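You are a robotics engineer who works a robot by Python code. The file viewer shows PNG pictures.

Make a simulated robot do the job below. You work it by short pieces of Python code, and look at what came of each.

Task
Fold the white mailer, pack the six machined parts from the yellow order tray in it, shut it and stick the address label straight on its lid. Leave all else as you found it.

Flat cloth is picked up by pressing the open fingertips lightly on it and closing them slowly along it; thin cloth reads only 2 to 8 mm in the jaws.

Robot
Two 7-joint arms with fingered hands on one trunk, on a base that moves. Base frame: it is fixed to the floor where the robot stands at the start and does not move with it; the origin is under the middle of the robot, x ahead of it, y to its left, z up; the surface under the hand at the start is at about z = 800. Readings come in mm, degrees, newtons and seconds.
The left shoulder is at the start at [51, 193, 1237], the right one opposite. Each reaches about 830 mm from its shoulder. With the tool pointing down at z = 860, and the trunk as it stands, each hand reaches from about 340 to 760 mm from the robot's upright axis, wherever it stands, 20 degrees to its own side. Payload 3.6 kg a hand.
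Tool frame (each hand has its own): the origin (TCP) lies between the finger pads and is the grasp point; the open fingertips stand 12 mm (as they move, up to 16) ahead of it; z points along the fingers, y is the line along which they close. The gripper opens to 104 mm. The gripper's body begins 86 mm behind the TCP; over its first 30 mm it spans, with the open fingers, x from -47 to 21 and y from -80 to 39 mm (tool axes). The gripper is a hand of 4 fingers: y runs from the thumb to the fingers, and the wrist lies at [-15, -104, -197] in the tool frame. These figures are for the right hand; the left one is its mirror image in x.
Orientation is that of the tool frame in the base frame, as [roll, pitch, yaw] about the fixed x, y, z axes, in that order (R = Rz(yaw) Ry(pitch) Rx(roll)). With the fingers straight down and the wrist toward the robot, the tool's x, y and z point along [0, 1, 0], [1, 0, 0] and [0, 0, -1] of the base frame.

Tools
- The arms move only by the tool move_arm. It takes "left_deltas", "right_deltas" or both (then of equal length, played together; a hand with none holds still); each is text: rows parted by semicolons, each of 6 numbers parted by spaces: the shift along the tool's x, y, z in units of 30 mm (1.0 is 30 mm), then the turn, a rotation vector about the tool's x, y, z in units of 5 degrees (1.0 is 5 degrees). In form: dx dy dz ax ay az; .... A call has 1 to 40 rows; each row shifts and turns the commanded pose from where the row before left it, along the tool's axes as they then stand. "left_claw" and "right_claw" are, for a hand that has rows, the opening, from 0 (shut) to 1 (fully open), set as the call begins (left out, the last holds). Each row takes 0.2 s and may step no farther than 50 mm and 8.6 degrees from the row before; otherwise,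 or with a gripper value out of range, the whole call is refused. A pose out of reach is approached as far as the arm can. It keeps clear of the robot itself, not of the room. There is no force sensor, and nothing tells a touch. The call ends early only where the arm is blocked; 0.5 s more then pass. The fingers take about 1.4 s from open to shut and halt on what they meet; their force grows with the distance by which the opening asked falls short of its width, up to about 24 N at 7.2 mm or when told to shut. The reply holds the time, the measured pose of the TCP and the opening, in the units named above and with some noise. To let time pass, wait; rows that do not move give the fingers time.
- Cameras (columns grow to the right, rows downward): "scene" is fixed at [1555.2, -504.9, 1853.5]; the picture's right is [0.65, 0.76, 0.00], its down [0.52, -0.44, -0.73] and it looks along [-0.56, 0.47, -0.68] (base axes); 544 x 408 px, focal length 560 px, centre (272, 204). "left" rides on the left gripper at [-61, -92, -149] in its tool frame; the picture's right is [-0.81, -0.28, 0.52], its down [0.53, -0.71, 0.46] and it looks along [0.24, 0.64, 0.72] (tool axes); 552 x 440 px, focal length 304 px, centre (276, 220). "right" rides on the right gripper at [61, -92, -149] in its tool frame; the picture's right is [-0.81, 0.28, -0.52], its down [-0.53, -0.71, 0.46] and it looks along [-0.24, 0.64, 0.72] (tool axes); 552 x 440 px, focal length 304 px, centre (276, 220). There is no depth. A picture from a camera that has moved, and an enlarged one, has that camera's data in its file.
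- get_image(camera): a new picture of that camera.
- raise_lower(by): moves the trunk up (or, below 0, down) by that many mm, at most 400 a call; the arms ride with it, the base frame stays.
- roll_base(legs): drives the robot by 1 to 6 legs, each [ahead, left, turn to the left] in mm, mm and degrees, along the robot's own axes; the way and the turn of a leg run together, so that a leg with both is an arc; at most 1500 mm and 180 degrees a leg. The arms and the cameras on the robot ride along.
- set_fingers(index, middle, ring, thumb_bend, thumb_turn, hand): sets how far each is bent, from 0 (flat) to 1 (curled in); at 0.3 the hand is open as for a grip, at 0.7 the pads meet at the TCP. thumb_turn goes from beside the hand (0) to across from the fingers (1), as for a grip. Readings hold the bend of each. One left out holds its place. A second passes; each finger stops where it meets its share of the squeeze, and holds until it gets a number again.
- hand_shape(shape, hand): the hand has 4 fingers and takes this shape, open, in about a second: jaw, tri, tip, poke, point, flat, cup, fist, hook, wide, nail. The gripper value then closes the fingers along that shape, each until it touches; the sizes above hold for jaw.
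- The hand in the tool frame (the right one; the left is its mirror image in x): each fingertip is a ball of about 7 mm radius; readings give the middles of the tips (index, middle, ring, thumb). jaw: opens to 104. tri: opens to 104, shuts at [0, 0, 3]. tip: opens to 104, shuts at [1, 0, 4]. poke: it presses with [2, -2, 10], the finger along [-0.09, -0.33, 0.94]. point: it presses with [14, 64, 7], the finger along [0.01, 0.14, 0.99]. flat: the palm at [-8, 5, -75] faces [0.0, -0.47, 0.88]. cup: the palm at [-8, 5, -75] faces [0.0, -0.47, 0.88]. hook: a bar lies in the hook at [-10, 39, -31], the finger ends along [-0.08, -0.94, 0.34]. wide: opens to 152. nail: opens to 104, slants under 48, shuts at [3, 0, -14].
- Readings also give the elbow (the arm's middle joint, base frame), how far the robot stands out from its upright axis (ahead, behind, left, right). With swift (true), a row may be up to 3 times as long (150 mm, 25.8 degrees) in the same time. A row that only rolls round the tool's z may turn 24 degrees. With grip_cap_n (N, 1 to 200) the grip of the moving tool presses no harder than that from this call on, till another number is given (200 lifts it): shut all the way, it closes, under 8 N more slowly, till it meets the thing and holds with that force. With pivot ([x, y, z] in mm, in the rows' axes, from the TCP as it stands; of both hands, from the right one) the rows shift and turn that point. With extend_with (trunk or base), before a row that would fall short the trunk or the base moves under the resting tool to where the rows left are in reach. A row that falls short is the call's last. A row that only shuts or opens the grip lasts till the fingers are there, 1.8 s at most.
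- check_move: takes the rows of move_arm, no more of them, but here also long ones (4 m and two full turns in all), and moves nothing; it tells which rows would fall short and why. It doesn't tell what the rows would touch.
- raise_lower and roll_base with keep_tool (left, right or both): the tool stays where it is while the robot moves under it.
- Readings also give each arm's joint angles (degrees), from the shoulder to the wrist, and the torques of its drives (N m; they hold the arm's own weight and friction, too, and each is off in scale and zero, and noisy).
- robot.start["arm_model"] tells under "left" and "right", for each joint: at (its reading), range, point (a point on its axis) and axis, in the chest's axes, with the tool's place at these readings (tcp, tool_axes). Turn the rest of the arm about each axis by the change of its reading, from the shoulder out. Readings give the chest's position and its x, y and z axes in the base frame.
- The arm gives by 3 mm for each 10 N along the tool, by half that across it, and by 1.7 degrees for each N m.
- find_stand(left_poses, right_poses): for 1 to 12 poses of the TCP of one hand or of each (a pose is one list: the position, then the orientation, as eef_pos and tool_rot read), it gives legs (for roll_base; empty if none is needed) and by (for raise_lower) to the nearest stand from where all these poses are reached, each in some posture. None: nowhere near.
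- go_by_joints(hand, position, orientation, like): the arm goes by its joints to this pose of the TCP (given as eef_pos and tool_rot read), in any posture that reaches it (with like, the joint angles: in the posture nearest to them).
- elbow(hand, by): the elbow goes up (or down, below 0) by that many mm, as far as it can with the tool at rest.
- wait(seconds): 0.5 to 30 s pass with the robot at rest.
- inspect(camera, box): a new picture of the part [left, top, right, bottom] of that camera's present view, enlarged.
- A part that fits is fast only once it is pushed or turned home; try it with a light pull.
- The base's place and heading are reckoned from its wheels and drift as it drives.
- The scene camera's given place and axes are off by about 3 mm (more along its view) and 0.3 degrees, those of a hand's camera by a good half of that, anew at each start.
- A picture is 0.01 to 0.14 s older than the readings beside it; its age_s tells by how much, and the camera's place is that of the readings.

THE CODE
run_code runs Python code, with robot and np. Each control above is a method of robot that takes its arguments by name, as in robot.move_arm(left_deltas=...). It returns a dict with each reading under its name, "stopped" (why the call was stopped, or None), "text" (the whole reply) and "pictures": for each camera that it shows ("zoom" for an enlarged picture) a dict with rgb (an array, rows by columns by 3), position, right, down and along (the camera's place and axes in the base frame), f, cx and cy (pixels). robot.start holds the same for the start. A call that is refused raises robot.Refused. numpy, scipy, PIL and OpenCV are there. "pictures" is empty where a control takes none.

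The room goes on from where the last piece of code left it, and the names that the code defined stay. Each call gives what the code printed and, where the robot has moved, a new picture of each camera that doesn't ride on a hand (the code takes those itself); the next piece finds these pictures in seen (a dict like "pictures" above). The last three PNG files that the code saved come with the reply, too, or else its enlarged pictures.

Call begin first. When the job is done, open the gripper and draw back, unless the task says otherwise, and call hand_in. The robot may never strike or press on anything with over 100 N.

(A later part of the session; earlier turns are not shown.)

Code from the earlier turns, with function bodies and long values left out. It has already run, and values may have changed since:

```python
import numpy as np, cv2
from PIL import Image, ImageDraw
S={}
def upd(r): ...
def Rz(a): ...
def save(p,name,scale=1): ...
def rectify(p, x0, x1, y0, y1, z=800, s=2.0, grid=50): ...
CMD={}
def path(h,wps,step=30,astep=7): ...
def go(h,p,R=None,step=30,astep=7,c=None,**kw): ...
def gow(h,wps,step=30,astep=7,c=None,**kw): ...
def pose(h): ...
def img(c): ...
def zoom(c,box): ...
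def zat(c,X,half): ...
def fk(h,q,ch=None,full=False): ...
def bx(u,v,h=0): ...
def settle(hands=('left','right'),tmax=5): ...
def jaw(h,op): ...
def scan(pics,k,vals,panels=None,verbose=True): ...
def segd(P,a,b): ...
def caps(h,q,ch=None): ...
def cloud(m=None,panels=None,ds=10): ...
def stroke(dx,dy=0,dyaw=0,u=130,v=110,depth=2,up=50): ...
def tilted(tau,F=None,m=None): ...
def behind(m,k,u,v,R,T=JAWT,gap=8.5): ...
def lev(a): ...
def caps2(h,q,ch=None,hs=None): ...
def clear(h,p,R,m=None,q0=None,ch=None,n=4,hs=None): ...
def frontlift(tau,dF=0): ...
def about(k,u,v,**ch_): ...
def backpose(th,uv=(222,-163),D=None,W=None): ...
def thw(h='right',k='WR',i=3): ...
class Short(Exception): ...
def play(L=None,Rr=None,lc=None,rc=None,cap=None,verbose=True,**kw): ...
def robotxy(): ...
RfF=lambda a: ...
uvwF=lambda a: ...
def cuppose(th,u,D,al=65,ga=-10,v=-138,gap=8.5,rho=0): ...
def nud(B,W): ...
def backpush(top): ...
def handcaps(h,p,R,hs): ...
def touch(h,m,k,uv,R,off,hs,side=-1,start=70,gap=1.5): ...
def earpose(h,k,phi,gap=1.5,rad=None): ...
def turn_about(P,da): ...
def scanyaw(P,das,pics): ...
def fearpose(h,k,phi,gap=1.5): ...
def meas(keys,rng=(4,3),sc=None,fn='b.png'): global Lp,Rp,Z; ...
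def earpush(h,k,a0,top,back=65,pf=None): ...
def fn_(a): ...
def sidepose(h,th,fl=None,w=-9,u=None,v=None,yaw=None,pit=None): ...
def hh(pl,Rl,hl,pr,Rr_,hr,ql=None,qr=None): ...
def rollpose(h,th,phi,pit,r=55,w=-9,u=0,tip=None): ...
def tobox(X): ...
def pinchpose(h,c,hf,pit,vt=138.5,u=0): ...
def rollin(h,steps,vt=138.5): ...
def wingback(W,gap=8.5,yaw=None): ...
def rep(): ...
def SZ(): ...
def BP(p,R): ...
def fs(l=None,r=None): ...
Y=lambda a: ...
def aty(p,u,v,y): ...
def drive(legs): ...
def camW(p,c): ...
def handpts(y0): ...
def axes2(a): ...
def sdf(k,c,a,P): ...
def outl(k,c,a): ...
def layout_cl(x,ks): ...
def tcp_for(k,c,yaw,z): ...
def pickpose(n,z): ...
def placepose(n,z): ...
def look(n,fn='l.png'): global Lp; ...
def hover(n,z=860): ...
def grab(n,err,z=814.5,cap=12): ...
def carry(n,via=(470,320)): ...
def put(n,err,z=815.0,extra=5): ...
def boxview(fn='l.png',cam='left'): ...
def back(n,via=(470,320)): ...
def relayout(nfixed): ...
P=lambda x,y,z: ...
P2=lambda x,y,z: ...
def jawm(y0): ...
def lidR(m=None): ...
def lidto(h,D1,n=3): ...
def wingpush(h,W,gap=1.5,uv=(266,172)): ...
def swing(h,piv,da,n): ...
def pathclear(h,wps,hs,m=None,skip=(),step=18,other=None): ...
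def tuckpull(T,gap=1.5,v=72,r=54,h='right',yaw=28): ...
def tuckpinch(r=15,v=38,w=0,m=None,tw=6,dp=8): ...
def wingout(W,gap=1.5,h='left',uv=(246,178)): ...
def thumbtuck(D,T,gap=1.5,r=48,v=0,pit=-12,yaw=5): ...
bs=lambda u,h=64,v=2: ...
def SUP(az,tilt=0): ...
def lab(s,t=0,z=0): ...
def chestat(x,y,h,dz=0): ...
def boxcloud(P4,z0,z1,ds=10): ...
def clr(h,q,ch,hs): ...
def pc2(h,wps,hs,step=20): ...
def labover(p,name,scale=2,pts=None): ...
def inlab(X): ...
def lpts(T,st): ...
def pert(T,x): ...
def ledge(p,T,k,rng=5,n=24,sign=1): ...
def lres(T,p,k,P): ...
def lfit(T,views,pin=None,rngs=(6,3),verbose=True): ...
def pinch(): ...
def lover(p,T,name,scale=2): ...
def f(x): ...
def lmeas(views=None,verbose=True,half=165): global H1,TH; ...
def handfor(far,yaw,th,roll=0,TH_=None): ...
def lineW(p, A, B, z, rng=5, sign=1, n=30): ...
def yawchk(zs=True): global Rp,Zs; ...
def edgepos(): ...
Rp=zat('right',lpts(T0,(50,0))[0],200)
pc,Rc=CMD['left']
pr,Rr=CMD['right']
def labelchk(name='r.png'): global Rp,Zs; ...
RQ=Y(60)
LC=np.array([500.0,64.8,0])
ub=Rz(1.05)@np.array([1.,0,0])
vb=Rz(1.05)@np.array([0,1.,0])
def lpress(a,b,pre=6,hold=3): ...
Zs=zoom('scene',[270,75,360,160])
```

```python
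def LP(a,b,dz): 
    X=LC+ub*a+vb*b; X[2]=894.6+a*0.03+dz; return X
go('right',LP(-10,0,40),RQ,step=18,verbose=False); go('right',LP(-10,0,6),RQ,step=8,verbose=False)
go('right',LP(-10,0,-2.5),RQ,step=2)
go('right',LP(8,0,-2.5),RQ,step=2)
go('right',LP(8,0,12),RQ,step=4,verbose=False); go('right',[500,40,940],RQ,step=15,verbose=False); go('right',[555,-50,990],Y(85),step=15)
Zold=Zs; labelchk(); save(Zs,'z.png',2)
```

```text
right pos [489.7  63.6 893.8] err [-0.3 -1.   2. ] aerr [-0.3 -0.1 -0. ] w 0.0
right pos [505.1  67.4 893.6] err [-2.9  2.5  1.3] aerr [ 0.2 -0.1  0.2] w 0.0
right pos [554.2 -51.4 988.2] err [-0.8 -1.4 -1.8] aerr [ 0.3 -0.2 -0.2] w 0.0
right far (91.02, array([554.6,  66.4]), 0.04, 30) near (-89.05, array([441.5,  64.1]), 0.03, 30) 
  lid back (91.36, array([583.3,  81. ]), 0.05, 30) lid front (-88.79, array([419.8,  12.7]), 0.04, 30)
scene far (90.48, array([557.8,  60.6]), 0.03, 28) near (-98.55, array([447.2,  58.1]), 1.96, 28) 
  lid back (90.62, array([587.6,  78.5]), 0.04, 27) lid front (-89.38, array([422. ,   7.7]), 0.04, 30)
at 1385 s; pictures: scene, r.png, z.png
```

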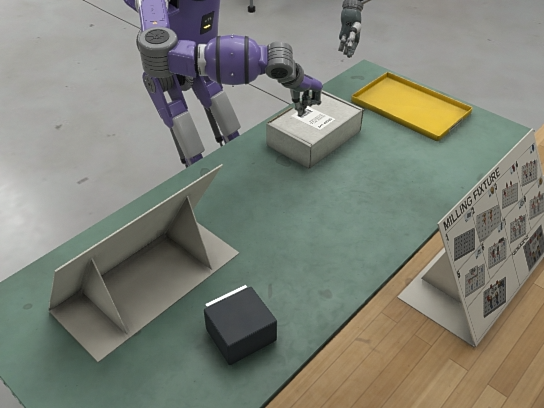

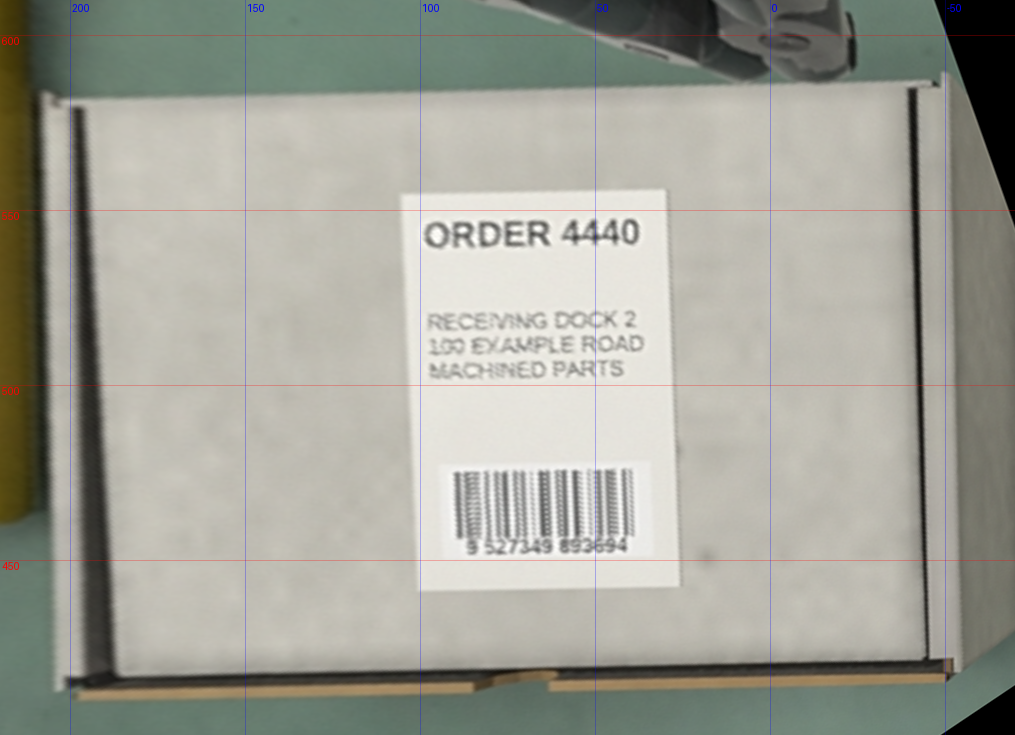

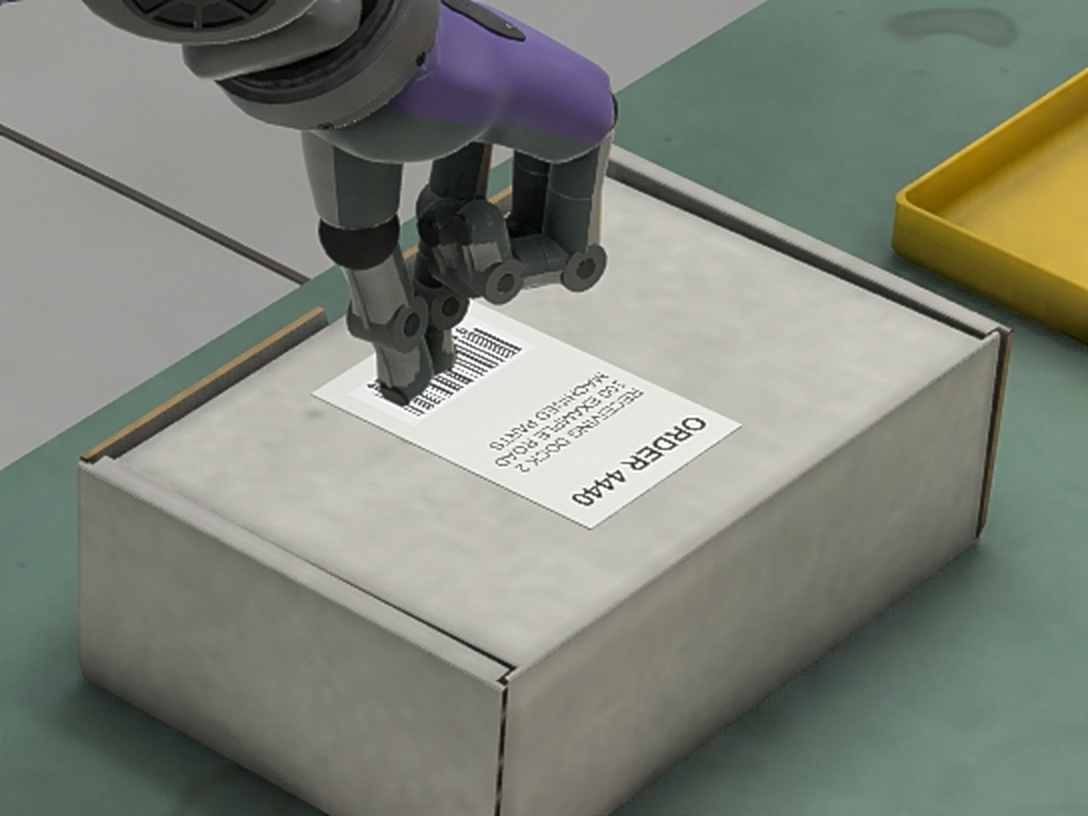

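```python
go('right',[420,-120,1030],Y(45),step=20)
go('left',[470,330,1070],SUP(-45,10),step=20)
for h in ('left','right'):
    upd(robot.hand_shape(shape='jaw',hand=h))
play(L=[CMD['left']],Rr=[CMD['right']],lc=1.0,rc=1.0,cap=200); settle()
drive([[-120,0,0]])
upd(robot.wait(seconds=5))
print(S['left_grip_width'],S['right_grip_width'])
Rp=zat('right',bx(0,0,50),110); save(Rp,'r.png',2)
Zs=zoom('scene',[250,55,390,185]); save(Zs,'z.png',2)
p=img('scene'); save(p,'a.png',2)
s0=robot.start['pictures']['scene']['rgb']
d=np.abs(np.asarray(p['rgb']).astype(float)-np.asarray(s0).astype(float)).mean(2)
Image.fromarray(np.hstack([np.asarray(s0).astype('uint8'),np.asarray(p['rgb']).astype('uint8'),np.repeat(np.clip(d*4,0,255).astype('uint8')[...,None],3,2)])).save('a.png')
```

```text
right pos [ 419.  -120.7 1028.7] err [-1.  -0.7 -1.3] aerr [ 0.1 -0.4 -0.3] w 0.0
left pos [ 470.1  330.8 1070.3] err [0.1 0.8 0.3] aerr [ 0.1 -0.  -0.1] w 15.6
left pos [ 470.   330.5 1070.3] err [-0.   0.5  0.3] aerr [ 0.1 -0.1 -0.2] w 95.9
right pos [ 419.4 -120.4 1028.5] err [-0.6 -0.4 -1.5] aerr [ 0.1 -0.3  0. ] w 97.7
time: 1395.7 left_eef_pos: [376.9, 755.8, 1070.4] left_tool_rot: [-100.0, 0.1, -128.1] left_grip_width: 95.9 left_shape: jaw left_bend: [0.31, 0.3, 0. (array([-91.5,  30.3]), 1.6999999999999993) [ 353.24  328.3  1070.4 ] [ 301.61 -124.18 1030.8 ]
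95.9 97.7
at 1402 s; pictures: scene, r.png, z.png, a.png
```

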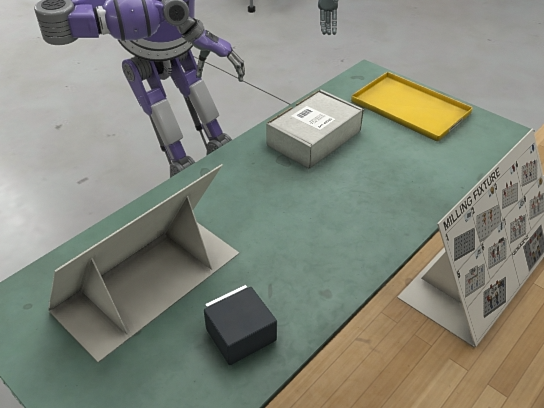

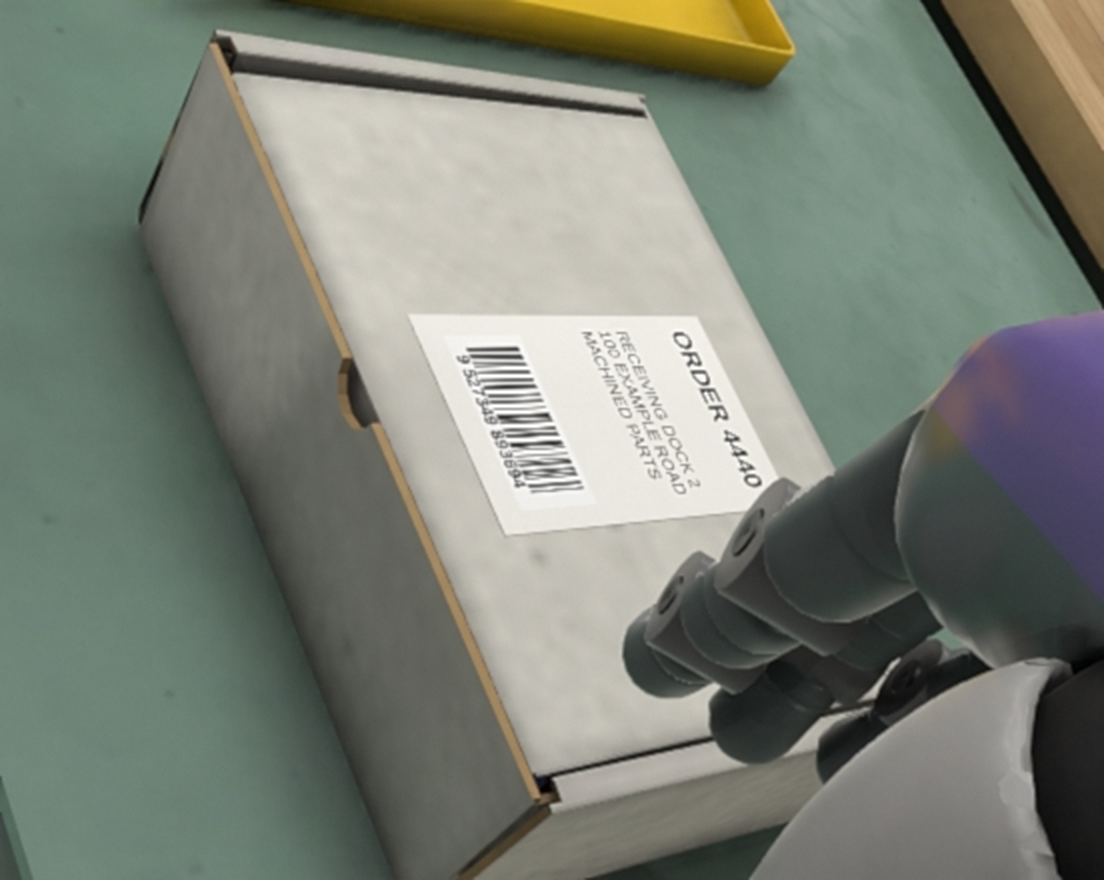

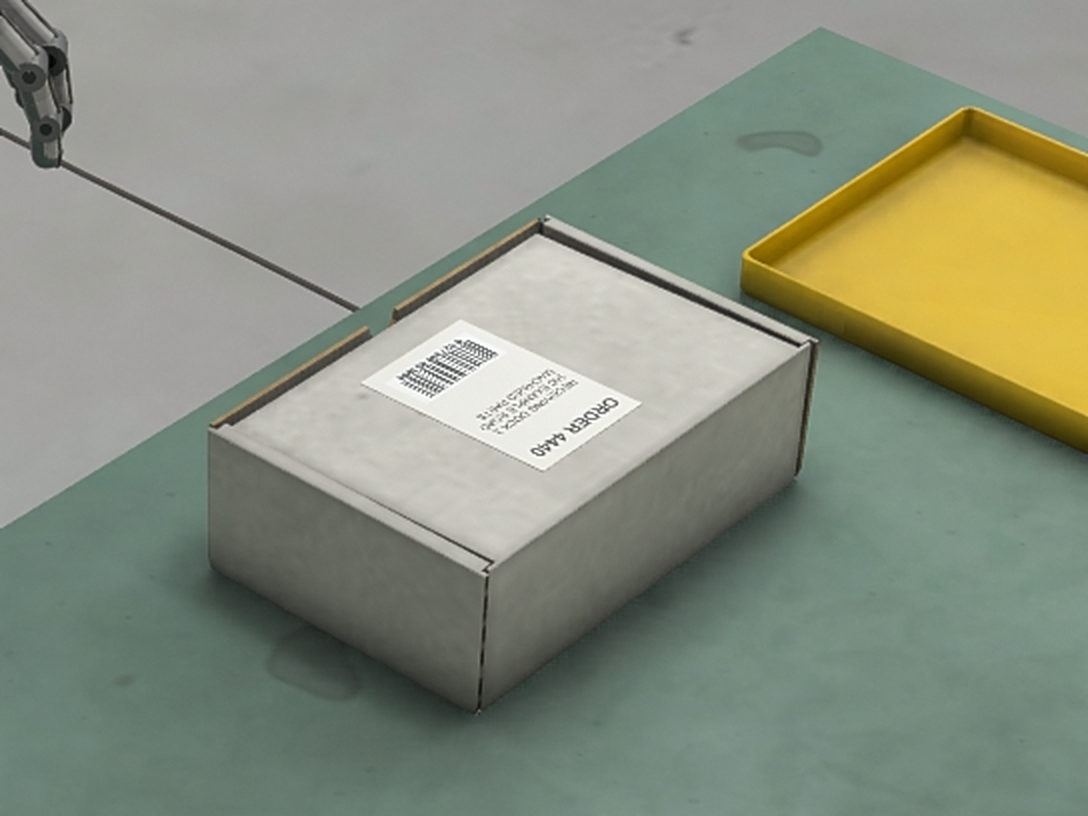

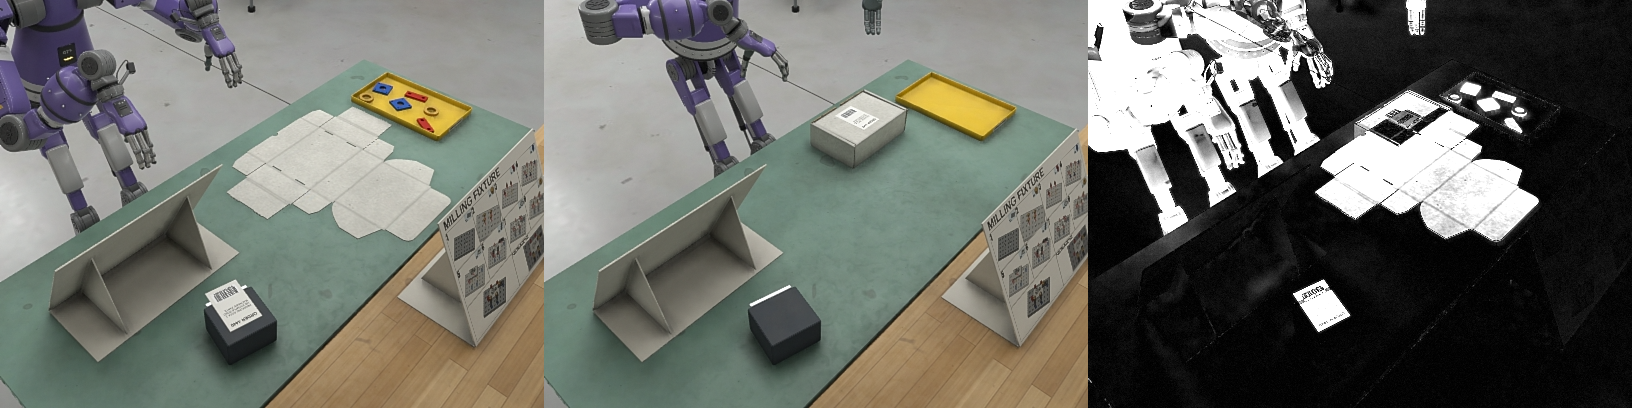

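Request:
hand_in()

```text
Handed in.
```

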